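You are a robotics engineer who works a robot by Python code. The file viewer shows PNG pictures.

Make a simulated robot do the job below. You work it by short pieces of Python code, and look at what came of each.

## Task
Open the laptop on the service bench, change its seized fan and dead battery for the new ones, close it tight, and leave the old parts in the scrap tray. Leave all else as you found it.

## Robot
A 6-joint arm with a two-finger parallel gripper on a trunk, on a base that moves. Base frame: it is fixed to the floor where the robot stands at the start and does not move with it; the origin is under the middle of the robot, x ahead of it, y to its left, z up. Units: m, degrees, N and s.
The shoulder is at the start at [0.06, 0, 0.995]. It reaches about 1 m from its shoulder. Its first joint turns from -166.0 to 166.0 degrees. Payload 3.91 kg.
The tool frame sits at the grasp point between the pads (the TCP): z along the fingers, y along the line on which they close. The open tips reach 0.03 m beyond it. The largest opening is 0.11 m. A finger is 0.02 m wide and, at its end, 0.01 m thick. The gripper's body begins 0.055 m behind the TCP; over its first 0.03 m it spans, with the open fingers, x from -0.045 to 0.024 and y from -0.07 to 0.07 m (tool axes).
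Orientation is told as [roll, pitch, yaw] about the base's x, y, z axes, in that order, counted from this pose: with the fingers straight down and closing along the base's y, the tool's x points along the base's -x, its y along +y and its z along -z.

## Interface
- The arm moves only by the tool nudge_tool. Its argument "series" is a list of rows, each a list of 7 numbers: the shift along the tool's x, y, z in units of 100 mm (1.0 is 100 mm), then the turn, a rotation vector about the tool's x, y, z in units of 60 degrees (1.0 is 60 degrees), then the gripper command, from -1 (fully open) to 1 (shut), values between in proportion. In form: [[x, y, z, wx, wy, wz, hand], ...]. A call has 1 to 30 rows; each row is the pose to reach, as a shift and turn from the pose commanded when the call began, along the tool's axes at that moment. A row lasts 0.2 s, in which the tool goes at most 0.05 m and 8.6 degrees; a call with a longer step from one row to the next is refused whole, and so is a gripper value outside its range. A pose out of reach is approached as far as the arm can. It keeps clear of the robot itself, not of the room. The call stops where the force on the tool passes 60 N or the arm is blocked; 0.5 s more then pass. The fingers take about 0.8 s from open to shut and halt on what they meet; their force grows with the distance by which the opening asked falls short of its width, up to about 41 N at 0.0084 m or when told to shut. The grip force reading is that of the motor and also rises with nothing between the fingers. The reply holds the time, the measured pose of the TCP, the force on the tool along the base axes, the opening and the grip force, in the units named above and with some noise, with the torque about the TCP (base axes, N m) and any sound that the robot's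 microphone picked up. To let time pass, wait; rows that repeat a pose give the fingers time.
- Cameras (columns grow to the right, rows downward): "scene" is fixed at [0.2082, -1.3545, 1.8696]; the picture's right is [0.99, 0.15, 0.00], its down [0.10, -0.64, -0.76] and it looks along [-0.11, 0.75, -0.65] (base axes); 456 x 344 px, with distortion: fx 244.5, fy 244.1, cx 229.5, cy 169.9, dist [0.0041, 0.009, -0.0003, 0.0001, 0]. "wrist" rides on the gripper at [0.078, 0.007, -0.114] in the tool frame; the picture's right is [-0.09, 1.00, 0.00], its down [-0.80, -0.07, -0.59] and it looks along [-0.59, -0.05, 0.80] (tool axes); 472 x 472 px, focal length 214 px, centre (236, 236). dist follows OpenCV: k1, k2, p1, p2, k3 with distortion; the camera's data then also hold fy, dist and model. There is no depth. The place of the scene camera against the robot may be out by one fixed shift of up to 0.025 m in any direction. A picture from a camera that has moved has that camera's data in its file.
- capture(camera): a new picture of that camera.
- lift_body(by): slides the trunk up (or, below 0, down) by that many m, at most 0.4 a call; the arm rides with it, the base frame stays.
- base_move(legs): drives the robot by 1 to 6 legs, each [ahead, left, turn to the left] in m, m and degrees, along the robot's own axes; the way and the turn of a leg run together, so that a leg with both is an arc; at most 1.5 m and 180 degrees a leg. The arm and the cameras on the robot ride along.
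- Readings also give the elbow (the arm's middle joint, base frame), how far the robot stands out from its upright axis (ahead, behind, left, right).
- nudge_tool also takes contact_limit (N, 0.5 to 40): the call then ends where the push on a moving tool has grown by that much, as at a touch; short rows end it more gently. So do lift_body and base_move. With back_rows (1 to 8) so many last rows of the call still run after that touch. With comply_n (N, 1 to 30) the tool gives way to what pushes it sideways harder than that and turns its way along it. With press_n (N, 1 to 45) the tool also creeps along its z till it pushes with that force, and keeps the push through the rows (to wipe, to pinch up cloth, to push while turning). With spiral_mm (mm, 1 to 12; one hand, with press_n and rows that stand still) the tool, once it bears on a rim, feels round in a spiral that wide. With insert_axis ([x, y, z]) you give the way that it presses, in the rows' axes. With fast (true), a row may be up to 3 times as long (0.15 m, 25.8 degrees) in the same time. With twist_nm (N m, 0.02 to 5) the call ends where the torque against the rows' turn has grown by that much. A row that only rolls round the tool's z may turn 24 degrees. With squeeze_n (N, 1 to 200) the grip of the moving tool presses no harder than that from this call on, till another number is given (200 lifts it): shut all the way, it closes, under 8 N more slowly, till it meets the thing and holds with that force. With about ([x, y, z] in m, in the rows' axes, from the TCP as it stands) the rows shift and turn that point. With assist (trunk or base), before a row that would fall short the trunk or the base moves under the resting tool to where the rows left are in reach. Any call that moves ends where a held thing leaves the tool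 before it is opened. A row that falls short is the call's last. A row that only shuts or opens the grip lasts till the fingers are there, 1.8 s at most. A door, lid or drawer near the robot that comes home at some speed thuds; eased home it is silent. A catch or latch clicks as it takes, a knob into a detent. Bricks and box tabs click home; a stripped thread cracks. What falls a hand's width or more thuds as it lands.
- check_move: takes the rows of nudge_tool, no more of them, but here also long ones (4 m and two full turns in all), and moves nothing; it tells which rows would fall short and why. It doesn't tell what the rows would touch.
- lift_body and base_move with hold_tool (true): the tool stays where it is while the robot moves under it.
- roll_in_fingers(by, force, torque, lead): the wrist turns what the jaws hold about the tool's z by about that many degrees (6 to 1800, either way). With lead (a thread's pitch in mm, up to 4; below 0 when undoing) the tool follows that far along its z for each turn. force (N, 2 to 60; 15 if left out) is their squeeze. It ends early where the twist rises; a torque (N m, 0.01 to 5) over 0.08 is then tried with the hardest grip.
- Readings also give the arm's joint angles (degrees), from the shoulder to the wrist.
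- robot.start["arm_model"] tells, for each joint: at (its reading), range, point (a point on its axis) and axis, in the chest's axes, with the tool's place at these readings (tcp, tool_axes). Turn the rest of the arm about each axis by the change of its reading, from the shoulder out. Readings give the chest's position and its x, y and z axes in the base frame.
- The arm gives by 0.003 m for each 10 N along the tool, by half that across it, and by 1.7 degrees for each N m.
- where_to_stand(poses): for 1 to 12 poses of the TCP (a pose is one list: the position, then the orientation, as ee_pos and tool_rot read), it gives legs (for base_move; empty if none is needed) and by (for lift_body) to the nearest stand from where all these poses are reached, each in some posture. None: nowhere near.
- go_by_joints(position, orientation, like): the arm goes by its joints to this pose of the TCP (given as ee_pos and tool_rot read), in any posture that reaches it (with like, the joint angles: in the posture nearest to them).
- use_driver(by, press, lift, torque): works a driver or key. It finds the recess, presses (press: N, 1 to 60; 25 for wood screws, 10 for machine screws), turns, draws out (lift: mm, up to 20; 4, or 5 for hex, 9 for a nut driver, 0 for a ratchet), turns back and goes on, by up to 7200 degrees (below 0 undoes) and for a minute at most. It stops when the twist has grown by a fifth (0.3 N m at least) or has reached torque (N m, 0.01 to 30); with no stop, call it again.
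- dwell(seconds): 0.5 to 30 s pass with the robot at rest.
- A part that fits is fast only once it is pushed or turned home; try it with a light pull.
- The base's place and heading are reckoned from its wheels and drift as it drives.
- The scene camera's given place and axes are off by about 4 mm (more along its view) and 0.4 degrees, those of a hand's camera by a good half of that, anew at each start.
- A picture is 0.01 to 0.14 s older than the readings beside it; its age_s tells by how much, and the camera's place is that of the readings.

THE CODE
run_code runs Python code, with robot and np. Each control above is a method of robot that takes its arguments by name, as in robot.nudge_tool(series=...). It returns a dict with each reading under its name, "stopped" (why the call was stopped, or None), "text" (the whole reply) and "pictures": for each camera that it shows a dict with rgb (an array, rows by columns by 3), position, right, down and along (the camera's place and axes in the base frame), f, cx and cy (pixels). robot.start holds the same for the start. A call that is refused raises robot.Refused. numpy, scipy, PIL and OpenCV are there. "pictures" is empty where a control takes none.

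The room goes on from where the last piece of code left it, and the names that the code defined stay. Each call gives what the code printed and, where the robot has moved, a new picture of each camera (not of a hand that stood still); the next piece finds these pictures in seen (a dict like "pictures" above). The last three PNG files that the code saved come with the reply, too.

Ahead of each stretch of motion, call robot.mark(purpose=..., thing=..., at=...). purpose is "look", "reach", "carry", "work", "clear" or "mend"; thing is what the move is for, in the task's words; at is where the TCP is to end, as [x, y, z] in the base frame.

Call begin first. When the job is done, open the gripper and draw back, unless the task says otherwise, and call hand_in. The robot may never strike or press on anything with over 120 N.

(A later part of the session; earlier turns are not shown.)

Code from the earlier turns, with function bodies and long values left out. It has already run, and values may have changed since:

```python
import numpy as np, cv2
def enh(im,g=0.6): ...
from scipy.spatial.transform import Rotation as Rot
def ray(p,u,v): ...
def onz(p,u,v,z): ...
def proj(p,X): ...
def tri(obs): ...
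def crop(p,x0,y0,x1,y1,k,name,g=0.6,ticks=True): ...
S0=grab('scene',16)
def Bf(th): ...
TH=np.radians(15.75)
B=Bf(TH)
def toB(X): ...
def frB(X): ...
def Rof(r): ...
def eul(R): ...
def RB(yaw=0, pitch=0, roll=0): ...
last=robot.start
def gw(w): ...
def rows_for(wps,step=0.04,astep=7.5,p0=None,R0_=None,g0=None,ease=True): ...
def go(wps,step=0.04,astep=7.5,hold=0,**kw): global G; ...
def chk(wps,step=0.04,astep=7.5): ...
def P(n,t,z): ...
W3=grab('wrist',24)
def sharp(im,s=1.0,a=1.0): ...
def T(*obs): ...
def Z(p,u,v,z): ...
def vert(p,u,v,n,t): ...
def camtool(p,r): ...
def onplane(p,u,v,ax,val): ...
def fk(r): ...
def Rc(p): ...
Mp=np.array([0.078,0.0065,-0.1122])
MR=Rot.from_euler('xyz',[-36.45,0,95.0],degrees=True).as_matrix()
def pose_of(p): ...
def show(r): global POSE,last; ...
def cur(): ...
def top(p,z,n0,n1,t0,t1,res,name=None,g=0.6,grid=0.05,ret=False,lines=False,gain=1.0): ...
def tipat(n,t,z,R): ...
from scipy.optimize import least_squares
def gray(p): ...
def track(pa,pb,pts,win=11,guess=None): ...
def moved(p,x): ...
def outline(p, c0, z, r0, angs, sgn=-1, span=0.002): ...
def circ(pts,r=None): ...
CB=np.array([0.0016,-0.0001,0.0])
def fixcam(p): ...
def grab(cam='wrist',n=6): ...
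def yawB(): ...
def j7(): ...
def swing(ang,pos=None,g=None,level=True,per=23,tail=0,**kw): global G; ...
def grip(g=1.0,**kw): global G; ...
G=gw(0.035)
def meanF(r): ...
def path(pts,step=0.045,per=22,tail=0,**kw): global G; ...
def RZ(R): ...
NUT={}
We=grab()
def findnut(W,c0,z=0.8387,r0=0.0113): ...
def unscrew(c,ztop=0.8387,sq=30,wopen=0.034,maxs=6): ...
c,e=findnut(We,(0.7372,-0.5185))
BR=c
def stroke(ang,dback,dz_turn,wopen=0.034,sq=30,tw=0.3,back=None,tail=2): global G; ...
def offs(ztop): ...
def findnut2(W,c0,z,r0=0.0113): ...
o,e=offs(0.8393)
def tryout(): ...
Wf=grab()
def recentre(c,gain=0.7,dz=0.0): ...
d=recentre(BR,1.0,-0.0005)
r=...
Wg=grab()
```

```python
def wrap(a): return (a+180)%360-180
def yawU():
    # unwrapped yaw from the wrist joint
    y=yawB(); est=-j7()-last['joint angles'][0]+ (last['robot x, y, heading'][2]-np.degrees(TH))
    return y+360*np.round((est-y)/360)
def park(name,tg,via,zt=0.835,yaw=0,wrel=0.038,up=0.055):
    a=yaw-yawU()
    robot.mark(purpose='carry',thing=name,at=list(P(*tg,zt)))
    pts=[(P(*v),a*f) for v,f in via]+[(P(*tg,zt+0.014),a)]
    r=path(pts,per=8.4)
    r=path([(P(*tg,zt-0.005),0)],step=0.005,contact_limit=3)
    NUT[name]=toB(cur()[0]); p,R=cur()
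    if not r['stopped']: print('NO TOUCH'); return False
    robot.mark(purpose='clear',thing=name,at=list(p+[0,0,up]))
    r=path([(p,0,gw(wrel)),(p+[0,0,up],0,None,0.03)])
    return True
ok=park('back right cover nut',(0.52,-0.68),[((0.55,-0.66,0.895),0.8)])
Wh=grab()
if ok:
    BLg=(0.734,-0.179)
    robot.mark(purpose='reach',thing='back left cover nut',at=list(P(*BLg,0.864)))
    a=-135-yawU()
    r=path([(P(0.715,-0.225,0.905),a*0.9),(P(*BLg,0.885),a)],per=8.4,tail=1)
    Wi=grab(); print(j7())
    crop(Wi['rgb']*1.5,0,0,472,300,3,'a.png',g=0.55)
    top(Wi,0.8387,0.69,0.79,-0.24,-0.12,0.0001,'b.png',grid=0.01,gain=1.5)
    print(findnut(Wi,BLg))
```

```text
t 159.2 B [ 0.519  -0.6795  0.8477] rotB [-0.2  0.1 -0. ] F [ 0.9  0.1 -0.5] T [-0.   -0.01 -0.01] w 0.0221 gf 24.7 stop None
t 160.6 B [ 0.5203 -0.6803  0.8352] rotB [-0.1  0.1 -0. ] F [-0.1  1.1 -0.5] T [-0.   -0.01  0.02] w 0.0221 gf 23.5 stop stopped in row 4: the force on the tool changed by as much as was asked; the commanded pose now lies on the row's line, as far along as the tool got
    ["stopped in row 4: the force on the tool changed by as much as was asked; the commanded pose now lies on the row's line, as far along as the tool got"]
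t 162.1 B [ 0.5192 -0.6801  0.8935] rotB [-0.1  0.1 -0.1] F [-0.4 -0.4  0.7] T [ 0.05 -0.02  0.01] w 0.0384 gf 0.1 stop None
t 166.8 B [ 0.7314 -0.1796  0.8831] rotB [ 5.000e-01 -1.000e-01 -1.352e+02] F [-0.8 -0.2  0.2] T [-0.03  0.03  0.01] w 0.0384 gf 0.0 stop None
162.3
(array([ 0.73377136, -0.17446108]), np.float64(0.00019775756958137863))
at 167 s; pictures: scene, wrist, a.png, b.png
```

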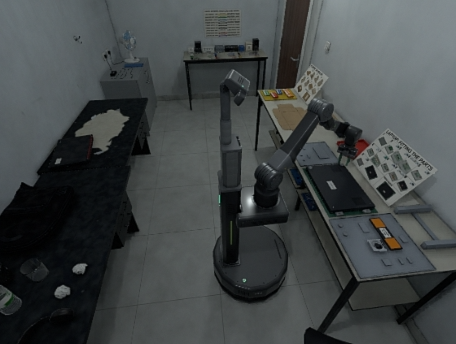

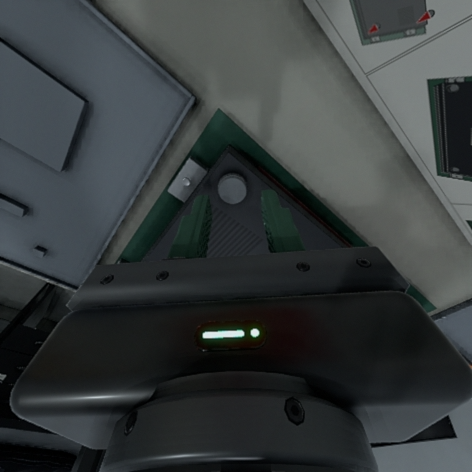

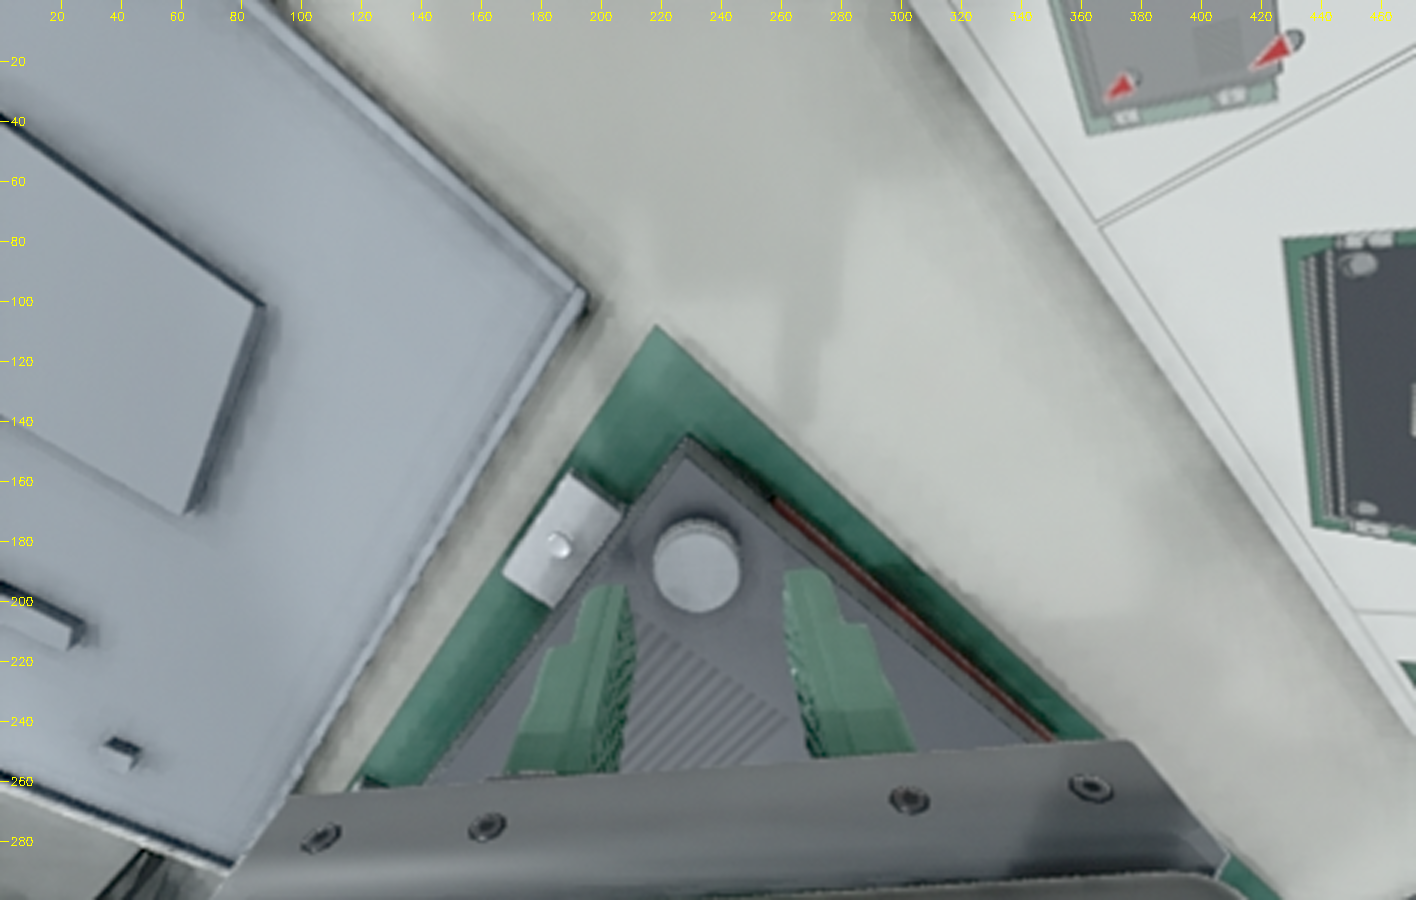

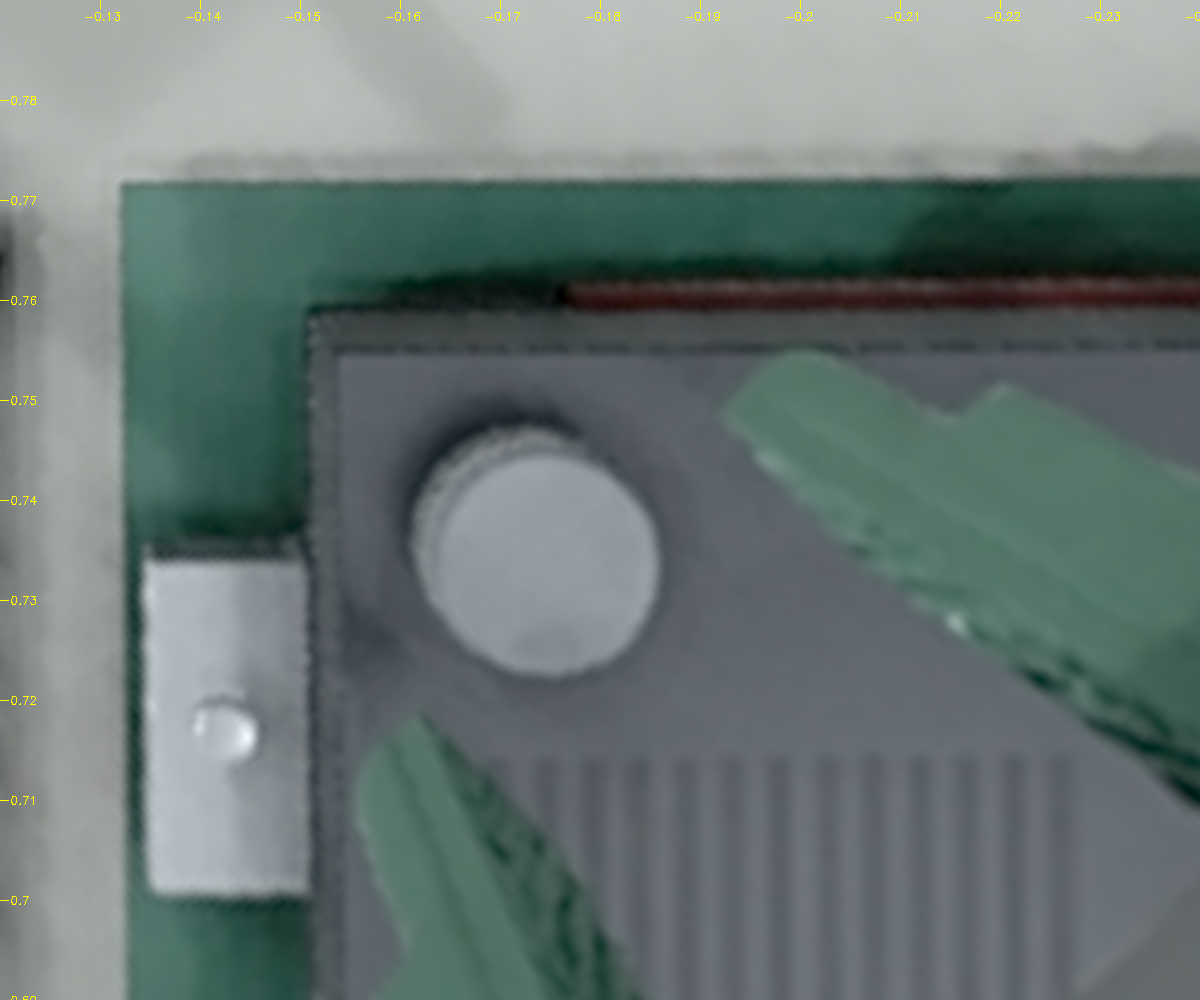

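```python
def unscrew(c,ztop=0.8387,sq=30,wopen=0.034,ns=5,pitch=0.0006,depth=0.0072):
    R=RB(yawB(),0)
    r=go([(P(c[0],c[1],ztop+0.033+0.004),R),(P(c[0],c[1],ztop+0.033-depth),R,None,0.012)],contact_limit=6)
    if r['stopped']: return r
    r=grip(1.0,squeeze_n=sq)
    ang=min(322,j7()+163); n=int(np.ceil(ang/23.5))
    rows=[[0,0,-pitch*10*i/n,0,0,-ang*i/n/60,1.0] for i in range(1,n+1)]; rows+=[rows[-1]]*2
    r=show(robot.nudge_tool(series=rows,twist_nm=0.6))
    for k in range(ns-1):
        if r['stopped']: return r
        r=stroke(322,recentre(c,0.5),pitch,wopen=wopen,sq=sq)
    if not r['stopped']: r=tryout()
    return r
BL=findnut(Wi,BLg)[0]
robot.mark(purpose='work',thing='back left cover nut',at=list(P(*BL,0.8645)))
r=unscrew(BL)
Wj=grab(); crop(Wj['rgb']*1.5,150,120,330,280,6,'a.png',g=0.55)
```

```text
t 168.0 B [ 0.7351 -0.1755  0.8642] rotB [  -0.3   -0.  -135.2] F [-0.1  0.   0. ] T [-0.02 -0.01  0.03] w 0.0384 gf 0.1 stop None
t 169.3 B [ 0.7361 -0.1739  0.865 ] rotB [-3.00e-01 -1.00e-01 -1.35e+02] F [-3.4  0.8  0. ] T [0.11 0.05 0.01] w 0.0229 gf 24.3 stop None
    ['mean force: [-1.22, 0.12, 0.22]']
t 172.6 B [ 0.7357 -0.1729  0.8644] rotB [-1.00e-01 -5.00e-01 -1.73e+02] F [-3.1  0.7  2.7] T [0.23 0.07 0.01] w 0.0229 gf 24.3 stop None
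    ['mean force: [-3.21, 0.64, 2.54]']
t 181.2 B [ 0.7351 -0.1747  0.865 ] rotB [  -0.3   -0.  -172.8] F [ 1.7 -0.4  1.7] T [ 0.15  0.06 -0.03] w 0.0228 gf 24.2 stop None
    ['mean force: [0.19, 0.07, 2.49]']
t 189.3 B [ 0.7359 -0.173   0.8667] rotB [-1.000e-01  0.000e+00 -1.731e+02] F [ 3.  -2.9  1.5] T [ 0.1  -0.01 -0.04] w 0.0224 gf 26.9 stop None
    ['mean force: [3.47, -1.37, 2.25]']
t 199.0 B [ 0.7333 -0.1742  0.866 ] rotB [  -0.3   -0.4 -172.4] F [-1.1  3.3 -0.3] T [ 0.02  0.01 -0.01] w 0.022 gf 25.1 stop None
    ['mean force: [-2.3, 2.15, 0.26]']
t 207.7 B [ 0.7344 -0.1735  0.8663] rotB [  -0.3   -0.3 -172.9] F [ 1.8  2.3 -1.2] T [ 0.1  -0.03 -0.01] w 0.0224 gf 22.5 stop None
    ['mean force: [0.82, 3.2, 0.21]']
t 209.4 B [ 0.7358 -0.1757  0.8961] rotB [  -0.3   -0.4 -173.3] F [0.5 0.4 0.4] T [-0.02 -0.03 -0.04] w 0.0224 gf 22.0 stop None
at 209 s; pictures: scene, wrist, a.png
```

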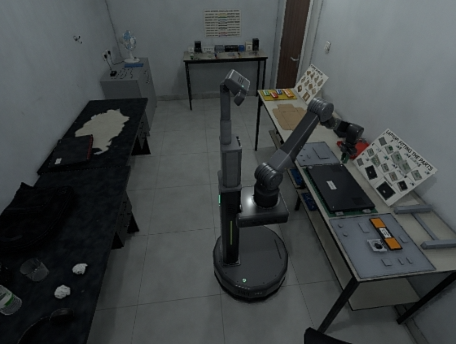

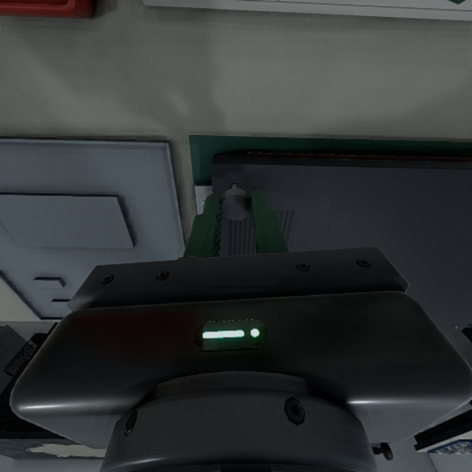

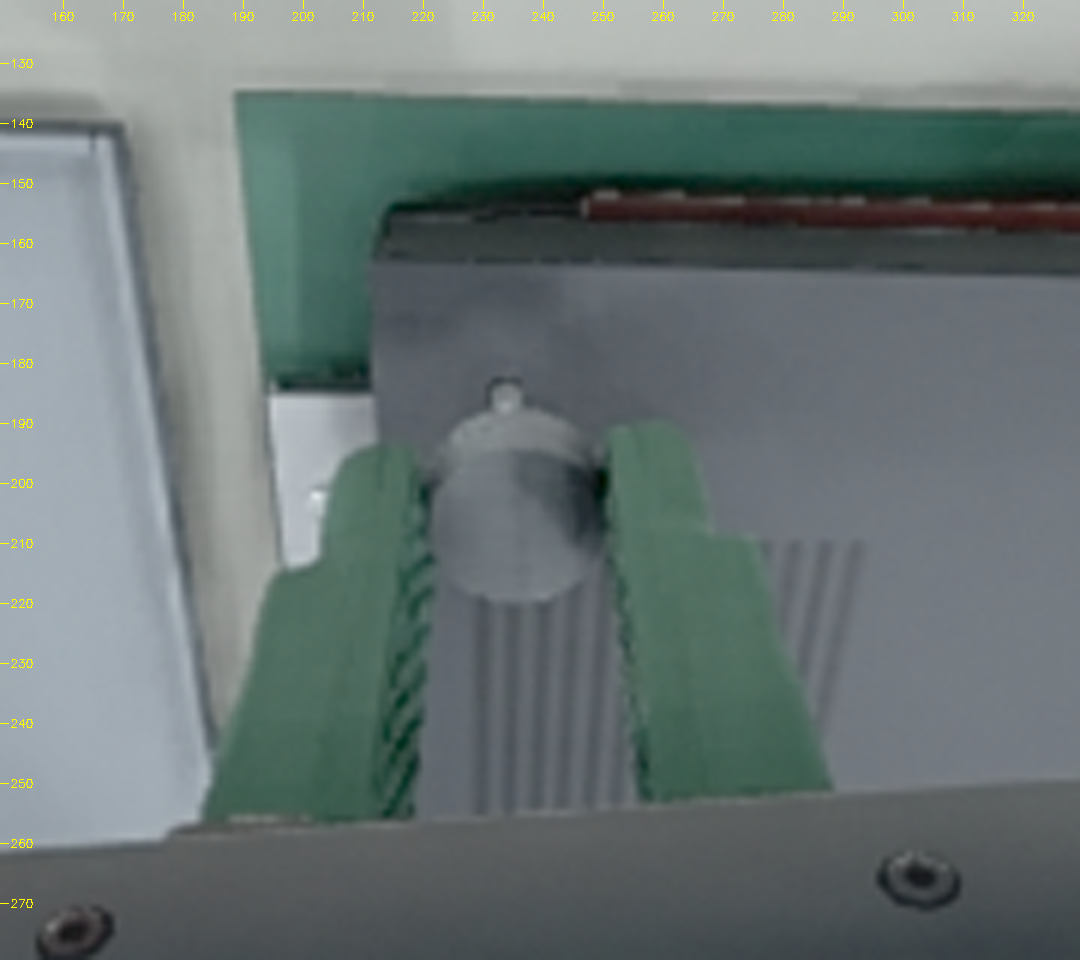

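```python
def path(pts,step=0.045,per=8.4,tail=0,**kw):
    """pts: (pos, cumulative turn about the vertical in deg, grip or None[, step]); the tool is levelled on the way"""
    global G
    p0,R=cur(); rows=[];pp,ap,g=p0,0.0,G; prev=np.zeros(3)
    Rs=RZ(R); Rl=RB(yawB(),0)
    if kw.pop('keep',False): Rl=Rs
    for w in pts:
        p,a=np.asarray(w[0],float),w[1]; g=g if len(w)<3 or w[2] is None else w[2]
        st=w[3] if len(w)>3 else step
        n=int(max(1,np.ceil(np.linalg.norm(p-pp)/st-1e-6),np.ceil(abs(a-ap)/per-1e-6)))
        for i in range(1,n+1):
            q=pp+(p-pp)*i/n; b=ap+(a-ap)*i/n
            rv=Rot.from_matrix(Rs.T@Rl@Rot.from_euler('z',-b,degrees=True).as_matrix()).as_rotvec(); th=np.linalg.norm(rv)
            if th>1e-6:
                alt=rv-2*np.pi*rv/th
                if np.linalg.norm(alt-prev)<np.linalg.norm(rv-prev): rv=alt
            prev=rv
            rows.append([float(x) for x in (*(Rs.T@(q-p0)*10),*np.degrees(rv)/60,g)])
        pp,ap=p,a
    rows+=[rows[-1]]*tail
    assert len(rows)<=30,len(rows)
    r=robot.nudge_tool(series=rows,**kw); G=g
    return show(r)
def RZ(R):
    e=eul(B.T@R)
    return RB(e[2],0) if max(abs(e[0]),abs(e[1]))<0.2 else R
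def tryout():
    p,R=cur()
    return path([(p+[0,0,0.008],0,None,0.004),(p+[0,0,0.03],0,None,0.012)],contact_limit=5,keep=True)
print(yawU())
ok=park('back left cover nut',(0.52,-0.735),[((0.535,-0.70,0.895),0.88)])
if ok:
    FLg=(0.5158,-0.1755)
    robot.mark(purpose='reach',thing='front left cover nut',at=list(P(*FLg,0.864)))
    a=-120-yawU()
    r=path([(P(0.516,-0.22,0.905),a*0.9),(P(*FLg,0.885),a)],tail=1)
    Wk=grab(); print(j7())
    crop(Wk['rgb']*1.5,0,0,472,300,3,'a.png',g=0.55)
    top(Wk,0.8387,0.47,0.57,-0.24,-0.12,0.0001,'b.png',grid=0.01,gain=1.5)
    print(findnut(Wk,FLg))
```

```text
186.65514051072606
t 215.1 B [ 0.5236 -0.7354  0.8484] rotB [-0.1 -0.4  0.3] F [ 0.1 -0.9  0.4] T [ 0.03  0.01 -0.01] w 0.0224 gf 22.0 stop None
t 216.6 B [ 0.5197 -0.735   0.8325] rotB [0.  0.2 0.4] F [ 1.3 -1.1 -0.2] T [ 0.02 -0.02  0.  ] w 0.0224 gf 22.2 stop stopped in row 4: the force on the tool changed by as much as was asked; the commanded pose now lies on the row's line, as far along as the tool got
    ["stopped in row 4: the force on the tool changed by as much as was asked; the commanded pose now lies on the row's line, as far along as the tool got"]
t 217.6 B [ 0.5203 -0.7348  0.8884] rotB [-0.  -0.3  0.2] F [-0.5 -0.3  0. ] T [ 0.03 -0.02  0.01] w 0.0382 gf 0.0 stop None
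t 221.9 B [ 0.5141 -0.1778  0.889 ] rotB [  -0.4    0.  -119.8] F [-0.4  0.   0.1] T [-0.05  0.04  0.01] w 0.0382 gf 0.0 stop None
160.4
(array([ 0.51665217, -0.17573302]), np.float64(0.00013326111588986937))
at 222 s; pictures: scene, wrist, a.png, b.png
```

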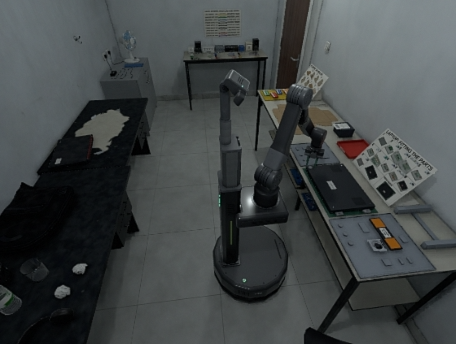

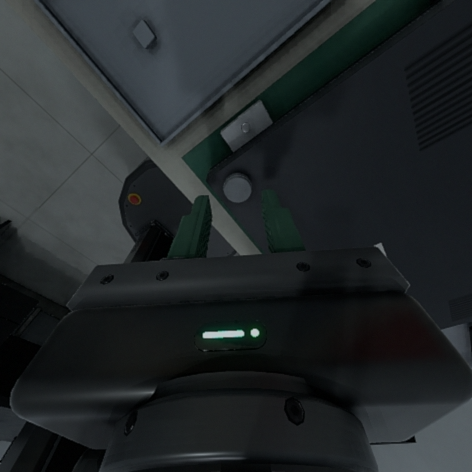

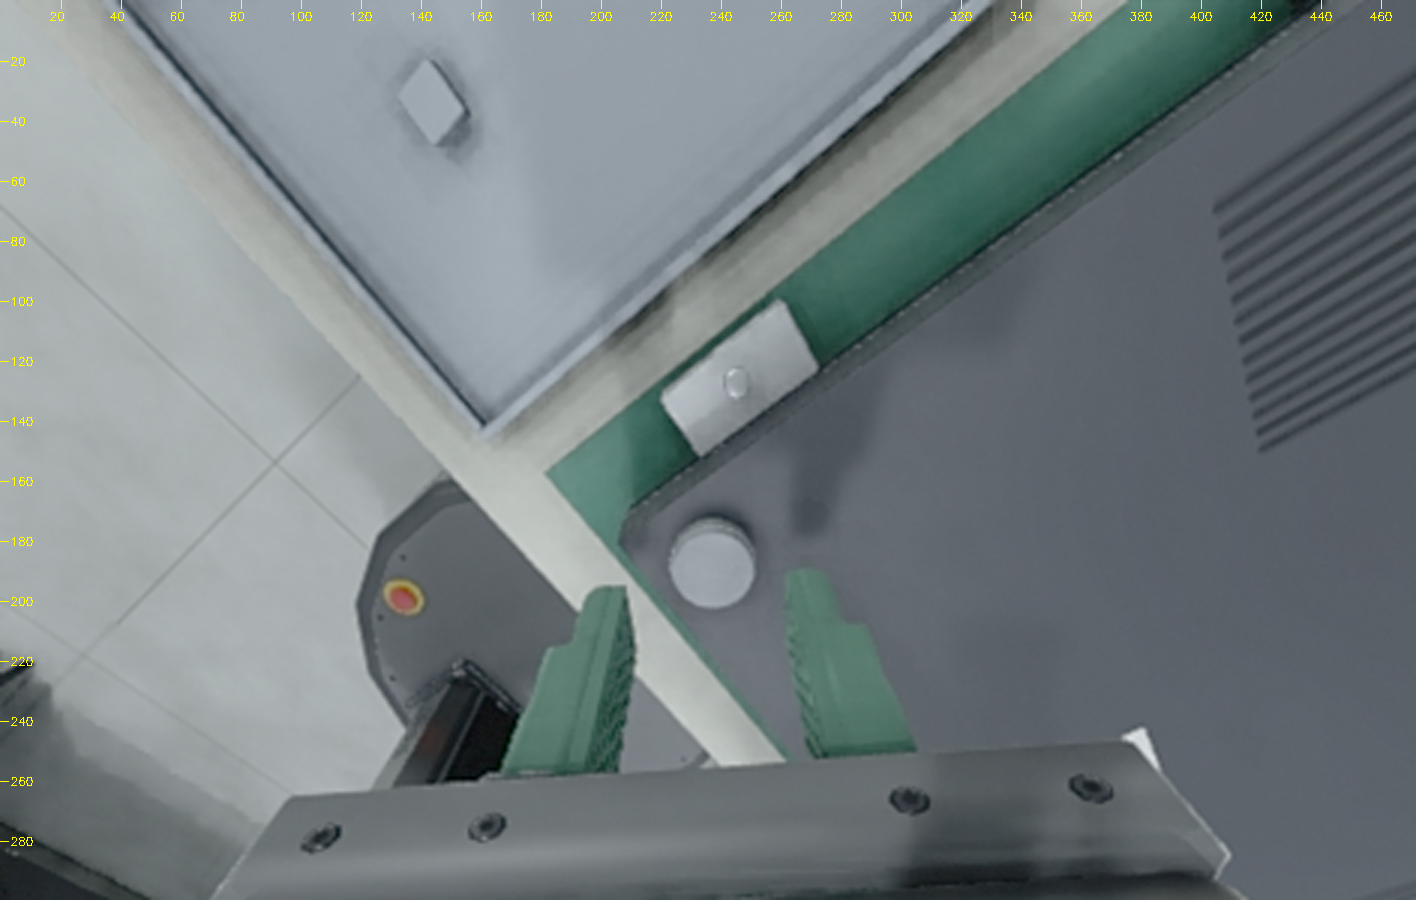

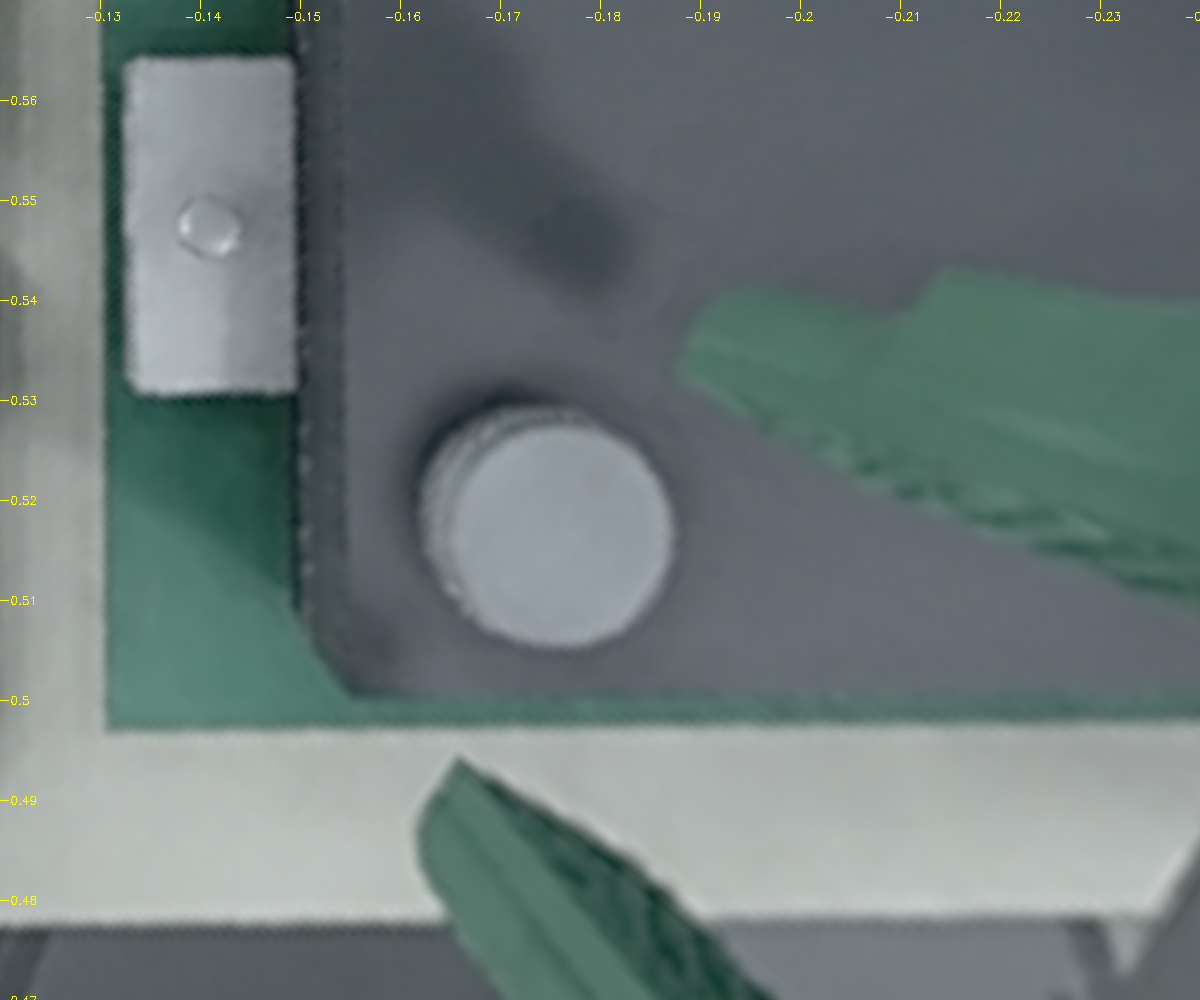

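```python
FL=findnut(Wk,FLg)[0]
robot.mark(purpose='work',thing='front left cover nut',at=list(P(*FL,0.8645)))
r=unscrew(FL)
Wl=grab(); crop(Wl['rgb']*1.5,150,120,330,280,6,'a.png',g=0.55)
free=(not r['stopped']) and toB(cur()[0])[2]>0.89 and r['grip_width']>0.02
print(free)
```

```text
t 223.4 B [ 0.5183 -0.1761  0.8645] rotB [ 1.000e-01  1.000e-01 -1.198e+02] F [ 0.2 -0.1  0.4] T [ 0.02 -0.01 -0.01] w 0.0382 gf 0.0 stop None
t 225.0 B [ 0.517  -0.1735  0.8646] rotB [   0.    -0.2 -119.8] F [-1.   1.4 -0.6] T [ 0.11  0.07 -0.06] w 0.0223 gf 23.8 stop None
    ['mean force: [-1.49, 0.6, 0.03]']
t 228.3 B [ 0.5168 -0.1744  0.8652] rotB [   0.4    0.  -158. ] F [ 1.6 -3.9  1.2] T [-0.   -0.04 -0.01] w 0.0221 gf 22.9 stop None
    ['mean force: [1.04, -2.26, 1.57]']
t 236.6 B [ 0.5176 -0.1751  0.8638] rotB [   0.3    0.3 -157.9] F [ 3.2 -1.   0.3] T [0.1  0.   0.02] w 0.0222 gf 26.7 stop None
    ['mean force: [2.72, 0.37, -0.23]']
t 245.1 B [ 0.518  -0.175   0.8636] rotB [   0.3    0.3 -157.7] F [1.9 0.3 0. ] T [ 0.01 -0.02  0.01] w 0.0226 gf 24.6 stop None
    ['mean force: [1.57, -0.88, 0.29]']
t 253.4 B [ 0.5172 -0.1751  0.8653] rotB [   0.3    0.2 -157.9] F [ 2.3 -2.8 -2.9] T [ 0.04  0.01 -0.01] w 0.0232 gf 23.2 stop None
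    ['mean force: [2.72, -2.13, -3.01]']
t 262.3 B [ 0.5169 -0.1765  0.8661] rotB [   0.     0.4 -157.6] F [-1.   3.3  0.5] T [0.06 0.02 0.01] w 0.023 gf 23.3 stop None
    ['mean force: [-1.86, 3.05, 0.62]']
t 264.1 B [ 0.5169 -0.1769  0.8956] rotB [   0.3    0.2 -158. ] F [ 0.9 -0.1 -0.4] T [0.01 0.02 0.01] w 0.023 gf 23.3 stop None
True
at 264 s; pictures: scene, wrist, a.png
```

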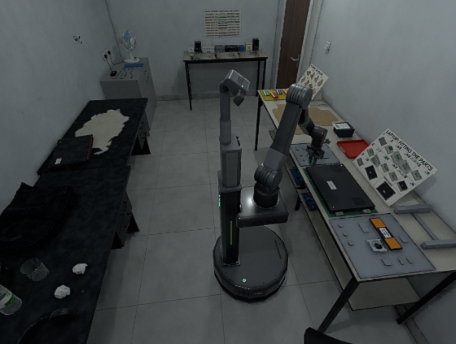

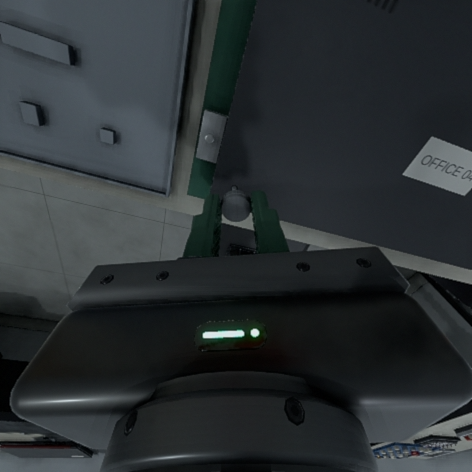

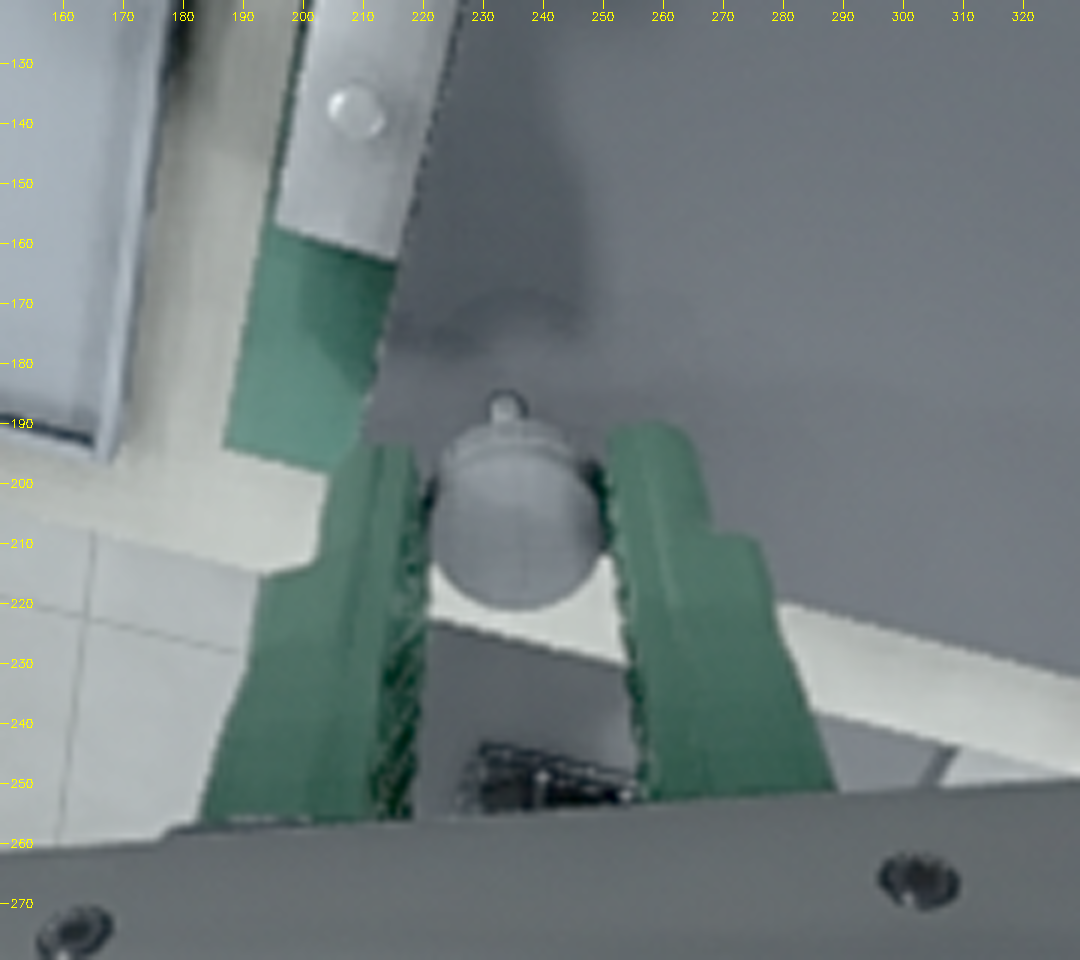

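```python
ok=park('front left cover nut',(0.52,-0.79),[((0.52,-0.755,0.89),0.88)],zt=0.8335,up=0.08)
Wm=grab()
crop(Wm['rgb']*1.5,0,0,472,300,3,'a.png',g=0.55)
# hand outline in the tool frame
Ct=dict(position=Mp-CB,right=MR[:,0],down=MR[:,1],along=MR[:,2],f=213.9,cx=236.,cy=236.)
for u,v in [(310,186.5),(314,186),(319,185),(323,186.5),(327,190.5),(331,196),(336,201.8),(345,202.5),(362,222),(384,247)]:
    print((u,v),np.round(onplane(Ct,u,v,0,0.0095),4))
for nm,u,v in [('rail R front',378,247),('rail L front',96,265),('rail R back',408,286),('rail L back',69,305),('house R',402,293),('house L',75,310),('house R2',471,390),('house L2',12,405)]:
    print(nm,[np.round(onplane(Ct,u,v,0,x),3) for x in (0.024,0.032)])
crop(W3['rgb']*2,290,170,420,300,8,'b.png',g=0.5)
for uv in [(147,98),(130,165),(88,343)]: print(np.round(toB(onz(S0,*uv,0.75)),3))
```

```text
t 270.3 B [ 0.5197 -0.7884  0.8475] rotB [-0.1  0.3  0. ] F [-0.4 -0.8  0. ] T [-0.02 -0.    0.03] w 0.023 gf 23.5 stop None
t 271.8 B [ 0.521  -0.7888  0.8345] rotB [-0.1 -0.3 -0.1] F [-0.6 -0.   0.9] T [ 0.   -0.02 -0.01] w 0.023 gf 22.7 stop stopped in row 4: the force on the tool changed by as much as was asked; the commanded pose now lies on the row's line, as far along as the tool got
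    ["stopped in row 4: the force on the tool changed by as much as was asked; the commanded pose now lies on the row's line, as far along as the tool got"]
t 273.0 B [ 0.5207 -0.791   0.9147] rotB [ 0.1  0.3 -0.1] F [-0.6  0.1 -0.5] T [ 0.02 -0.02 -0.01] w 0.0378 gf 0.1 stop None
(310, 186.5) [0.0095 0.0541 0.0312]
(314, 186) [0.0095 0.057  0.0315]
(319, 185) [0.0095 0.0608 0.0325]
(323, 186.5) [0.0095 0.0626 0.0295]
(327, 190.5) [0.0095 0.0631 0.0228]
(331, 196) [0.0095 0.0628 0.0145]
(336, 201.8) [0.0095 0.063  0.0064]
(345, 202.5) [0.0095 0.0678 0.0047]
(362, 222) [ 0.0095  0.0677 -0.0172]
(384, 247) [ 0.0095  0.0678 -0.0379]
rail R front [array([ 0.024,  0.053, -0.054]), array([ 0.032,  0.046, -0.063])]
rail L front [array([ 0.024, -0.051, -0.054]), array([ 0.032, -0.042, -0.063])]
rail R back [array([ 0.024,  0.052, -0.071]), array([ 0.032,  0.045, -0.078])]
rail L back [array([ 0.024, -0.05 , -0.071]), array([ 0.032, -0.042, -0.078])]
house R [array([ 0.024,  0.049, -0.074]), array([ 0.032,  0.042, -0.079])]
house L [array([ 0.024, -0.047, -0.073]), array([ 0.032, -0.039, -0.079])]
house R2 [array([ 0.024,  0.048, -0.097]), array([ 0.032,  0.041, -0.099])]
house L2 [array([ 0.024, -0.046, -0.097]), array([ 0.032, -0.038, -0.099])]
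[-0.735  1.228  0.75 ]
[-0.709  0.082  0.75 ]
[-0.67  -1.008  0.75 ]
at 273 s; pictures: scene, wrist, a.png, b.png
```

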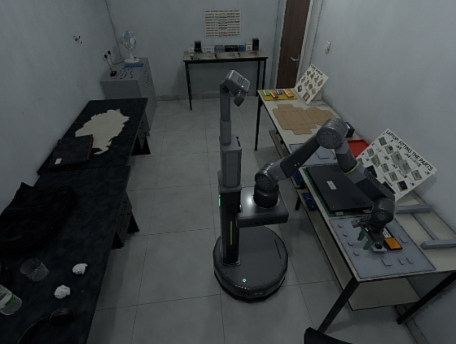

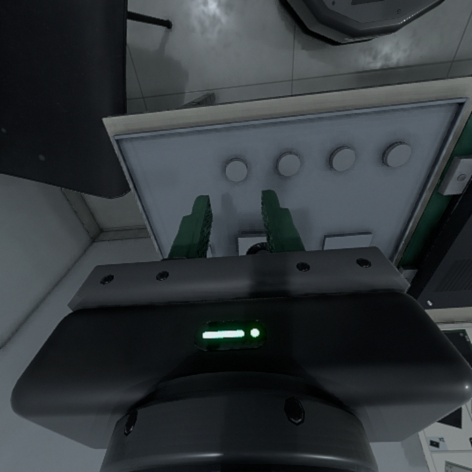

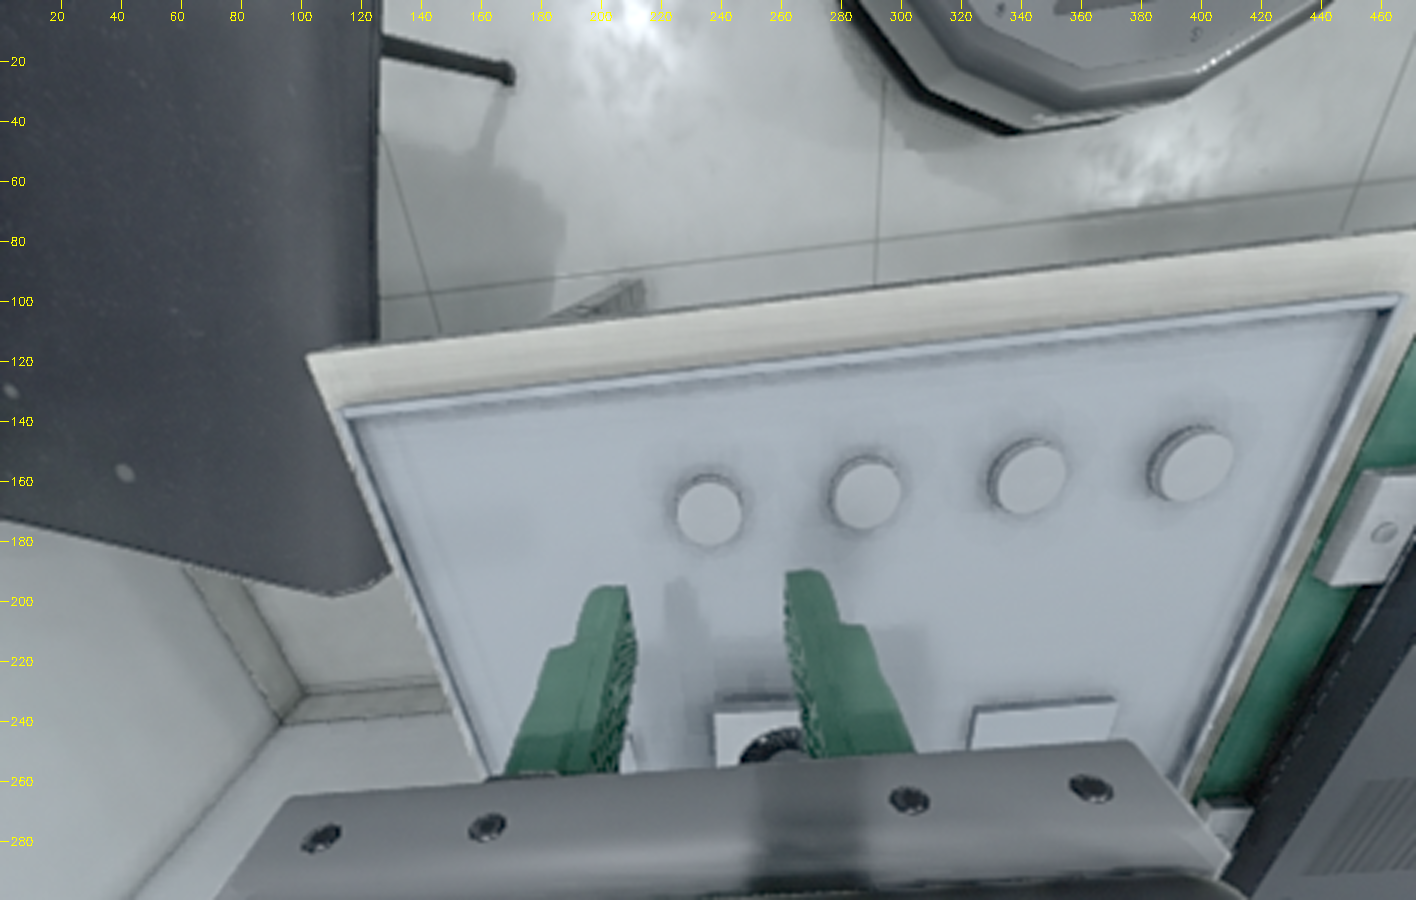

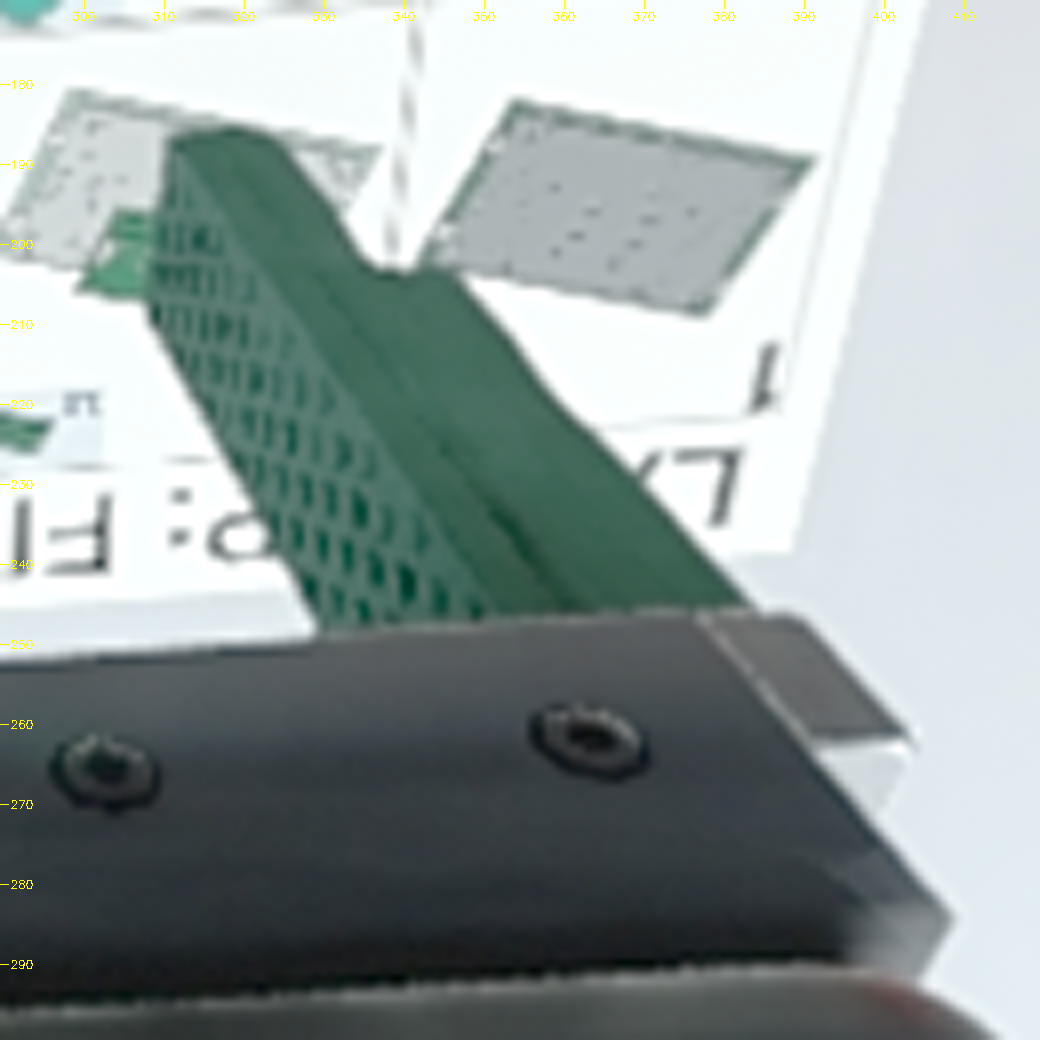

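```python
def baseB():
    x,y,h=last['robot x, y, heading']; return toB([x,y,0])[:2],h-np.degrees(TH)
def drive(n,t,**kw):
    b,h=baseB(); d=Bf(-np.radians(h))[:2,:2]@(np.array([n,t])-b)
    r=show(robot.base_move(legs=[[float(d[0]),float(d[1]),0.0]],**kw)); print('base',baseB()); return r
def RH(alpha,yaw=0.0,side=1):
    # level hand: fingers toward +n, tipped down by alpha; side=1: tool y up, camera on the left
    a=np.radians(alpha); z=np.array([np.cos(a),0,-np.sin(a)]); y=side*np.array([np.sin(a),0,np.cos(a)]); x=np.cross(y,z)
    return B@Rot.from_euler('z',yaw,degrees=True).as_matrix()@np.array([x,y,z]).T
print(baseB())
poses=[list(P(0.47,-0.348,0.825))+list(eul(RH(6))),list(P(0.50,-0.348,0.84))+list(eul(RH(-12))),list(P(0.43,0.07,0.82))+list(eul(RH(0)))]
print(robot.where_to_stand(poses=[[float(x) for x in q] for q in poses])['text'])
robot.mark(purpose='reach',thing='front edge of the laptop cover',at=list(P(0.466,-0.348,0.825)))
r=drive(-0.17,-0.17)
for side in (1,-1):
    chk([(P(0.36,-0.45,0.93),RB(0,35)),(P(0.42,-0.348,0.84),RH(6,0,side))],astep=8.4)
```

```text
(array([ 0.10655871, -0.39692687]), np.float64(1.3500000000000014))
legs: [[-0.075, -0.075, 0.0]]
by: 0.0
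t 275.4 B [ 0.2411 -0.5621  0.9144] rotB [0.  0.3 0.5] F [ 0.3 -0.4 -0.6] T [ 0.   -0.03  0.02] w 0.0378 gf 0.1 stop None
base (array([-0.18300253, -0.17437248]), np.float64(1.75))
17 every row is in reach
17 would fall short: row 10, 11, 12, 13, 14, 15, 16, 17 (row 10: joint 6 at its end (1 is at the shoulder); short by 0.005 m and 3.0 degrees; another posture of the arm reaches the last pose; with assist the robot looks for a place from which the rows are in reach)
at 275 s; pictures: scene, wrist
```

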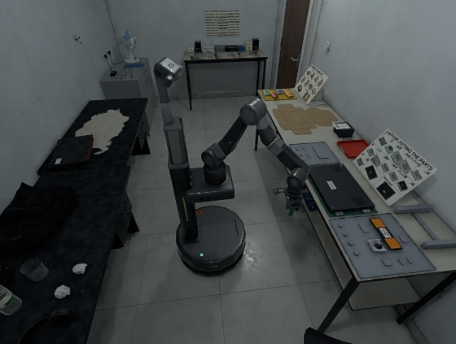

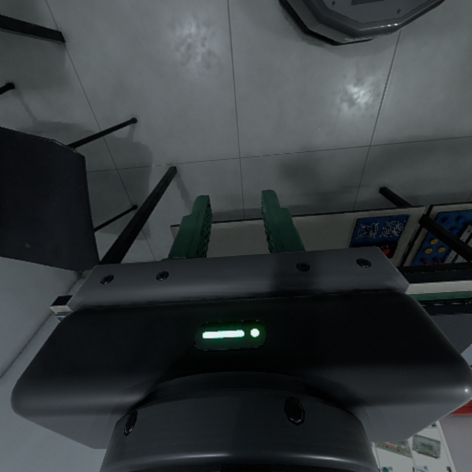

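```python
def fkq(q,r=None):
    r=last if r is None else r
    return fk({'joint angles':q,'chest axes':r['chest axes'],'chest position':r['chest position']})
IDX=[0,1,3,4,5,6]
def ik(p,R,q0,dz=0):
    def f(x):
        q=np.zeros(7);q[IDX]=x; a,Q=fkq(q)
        return np.r_[(a+[0,0,dz]-p)*5,Rot.from_matrix(Q@R.T).as_rotvec()]
    s=least_squares(f,np.array(q0)[IDX],x_scale=30); q=np.zeros(7);q[IDX]=s.x; return q,np.linalg.norm(s.fun)
def jpath(wps,dz=0,every=False):
    q=np.array(last['joint angles']);pp,Rp=cur()
    for w in wps:
        p,R=w[0],w[1]; rv=Rot.from_matrix(Rp.T@R).as_rotvec(); mx=0
        n=int(max(1,np.ceil(np.linalg.norm(p-pp)/0.04),np.ceil(np.degrees(np.linalg.norm(rv))/7.5)))
        for i in range(1,n+1):
            q1,e=ik(pp+(p-pp)*i/n,Rp@Rot.from_rotvec(rv*i/n).as_matrix(),q,dz); mx=max(mx,np.abs(q1-q).max()); q=q1
            if every: print('   ',np.round(q[IDX]),round(e,4))
        print(np.round(toB(p),3),np.round(q[IDX]),'maxstep',round(mx,1),round(e,4)); pp,Rp=p,R
print(last['joint angles'])
rest=lambda s:[(P(0.42,-0.348,0.84),RH(6,0,s)),(P(0.47,-0.348,0.825),RH(10,0,s)),(P(0.50,-0.348,0.84),RH(-12,0,s)),(P(0.50,-0.348,0.90),RH(-5,0,s)),(P(0.43,0.07,0.90),RH(-5,0,s)),(P(0.43,0.07,0.82),RH(0,0,s))]
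jpath([(P(0.36,-0.45,0.93),RB(0,35))]+rest(1),every=True)
```

```text
[42.0, 41.4, 0.0, 80.0, -0.2, 58.9, -40.5]
    [ 40.  39.  83.   5.  53. -42.] 0.0
    [ 38.  38.  85.  11.  47. -44.] 0.0
    [ 36.  36.  87.  18.  41. -47.] 0.0
    [ 34.  35.  88.  26.  35. -52.] 0.0
    [ 33.  35.  90.  37.  29. -59.] 0.0
[ 0.36 -0.45  0.93] [ 33.  35.  90.  37.  29. -59.] maxstep 10.5 0.0
    [ 34.  36.  89.  46.  31. -62.] 0.0
    [ 35.  37.  89.  54.  32. -65.] 0.0
    [ 37.  38.  89.  63.  33. -68.] 0.0
    [ 38.  40.  90.  72.  35. -71.] 0.0
    [ 39.  42.  91.  80.  37. -74.] 0.0
    [ 40.  43.  92.  88.  40. -77.] 0.0
    [ 41.  45.  93.  96.  43. -79.] 0.0
    [ 41.  48.  94. 104.  46. -81.] 0.0
    [ 42.  50.  95. 111.  49. -83.] 0.0
    [ 41.  53.  97. 118.  53. -84.] 0.0
    [ 41.  55.  98. 125.  57. -84.] 0.0
    [ 40.  58.  99. 131.  62. -84.] 0.0
    [ 39.  61. 100. 137.  67. -82.] 0.0
    [ 37.  63. 101. 143.  71. -80.] 0.0
[ 0.42  -0.348  0.84 ] [ 37.  63. 101. 143.  71. -80.] maxstep 8.9 0.0
    [ 35.  64.  97. 144.  66. -79.] 0.0
    [ 33.  64.  93. 144.  61. -77.] 0.0
[ 0.47  -0.348  0.825] [ 33.  64.  93. 144.  61. -77.] maxstep 5.0 0.0
    [ 33.  67.  91. 147.  69. -79.] 0.0
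    [ 32.  71.  89. 149.  77. -80.] 0.0
    [ 32.  74.  85. 151.  84. -80.] 0.0
[ 0.5   -0.348  0.84 ] [ 32.  74.  85. 151.  84. -80.] maxstep 8.1 0.0
    [ 32.  68.  88. 150.  78. -78.] 0.0
    [ 32.  62.  91. 148.  71. -76.] 0.0
[ 0.5   -0.348  0.9  ] [ 32.  62.  91. 148.  71. -76.] maxstep 6.6 0.0
    [ 28.  62.  95. 153.  74. -79.] 0.0
    [ 24.  61.  98. 157.  76. -82.] 0.0
    [ 20.  61. 101. 162.  78. -85.] 0.0
    [ 15.  61. 104. 167.  80. -87.] 0.0
    [  9.  61. 106. 173.  82. -88.] 0.0
    [  4.  61. 107. 178.  83. -90.] 0.0
    [ -2.  62. 108. 184.  84. -91.] 0.0
    [ -8.  62. 108. 190.  85. -92.] 0.0
    [-14.  62. 108. 196.  85. -93.] 0.0
    [-20.  62. 106. 202.  85. -94.] 0.0
    [-25.  63. 105. 207.  84. -96.] 0.0
[0.43 0.07 0.9 ] [-25.  63. 105. 207.  84. -96.] maxstep 6.0 0.0
    [-25.  66. 104. 207.  84. -95.] 0.0
    [-25.  69. 103. 207.  84. -94.] 0.0
    [-25.  72. 101. 208.  84. -94.] 0.0
[0.43 0.07 0.82] [-25.  72. 101. 208.  84. -94.] maxstep 3.0 0.0
at 275 s; pictures: none, as the robot has not moved
```

```python
tp,tR=P(0.385,-0.348,0.90),RH(15,0,-1)
qt,e=ik(tp,tR,[35,55,0,100,-35,-65,-80]); print(np.round(qt,1),e)
q0=np.array(last['joint angles'])
for a in np.linspace(0,1,11):
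    p,R=fkq(q0+(qt-q0)*a); print(np.round(toB(p+R[:,2]*0.03),3),end=' ')
print()
q=qt
for w in [(P(0.47,-0.348,0.825),RH(10,0,-1)),(P(0.50,-0.348,0.84),RH(-12,0,-1)),(P(0.50,-0.348,0.90),RH(-5,0,-1)),(P(0.47,-0.15,0.90),RH(-5,0,-1)),(P(0.43,0.07,0.90),RH(-5,0,-1)),(P(0.43,0.07,0.82),RH(0,0,-1)),(P(0.36,0.07,0.82),RH(-20,0,-1))]:
    q,e=ik(w[0],w[1],q); print(np.round(q),round(e,4))
```

```text
[ 21.7  49.8   0.  117.9 -21.5 -63.6 -85.5] 1.2650954114441105e-10
[ 0.241 -0.563  0.885] [ 0.266 -0.566  0.863] [ 0.291 -0.564  0.847] [ 0.316 -0.557  0.836] [ 0.341 -0.544  0.83 ] [ 0.364 -0.524  0.83 ] [ 0.385 -0.497  0.834] [ 0.401 -0.465  0.842] [ 0.412 -0.428  0.855] [ 0.416 -0.389  0.871] [ 0.414 -0.348  0.892] 
[ 18.  66.   0. 102. -17. -68. -86.] 0.0
[ 17.  75.   0.  92. -14. -90. -87.] 0.0
[ 17.  63.   0.  98. -15. -77. -85.] 0.0
[-11.  61.   0. 104.  13. -81. -93.] 0.0
[ -40.   61.    0.   94.   43.  -76. -107.] 0.0
[ -40.   70.    0.   90.   43.  -75. -104.] 0.0
[ -45.   80.    0.   92.   45. -104.  -97.] 0.0
at 275 s; pictures: none, as the robot has not moved
```

```python
r=show(robot.go_by_joints(position=[float(x) for x in tp],orientation=[float(x) for x in eul(tR)],like=[float(x) for x in qt]))
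print(last['joint angles'])
Wn=grab()
def sideimg(W,gain=1.5): return np.ascontiguousarray(np.rot90(W['rgb'],-1))*gain
crop(sideimg(Wn),160,0,472,472,3,'a.png',g=0.55)
top(Wn,0.8301,0.44,0.80,-0.58,-0.25,0.0003,'b.png',grid=0.02,gain=1.5)
```

```text
t 278.7 B [ 0.3829 -0.3467  0.899 ] rotB [-74.8  -0.2  89.9] F [-0.4 -0.1 -0.5] T [0.03 0.04 0.03] w 0.0378 gf 0.0 stop None
[21.8, 49.6, 0.0, 117.7, -21.6, -63.0, -85.0]
at 279 s; pictures: scene, wrist, a.png, b.png
```

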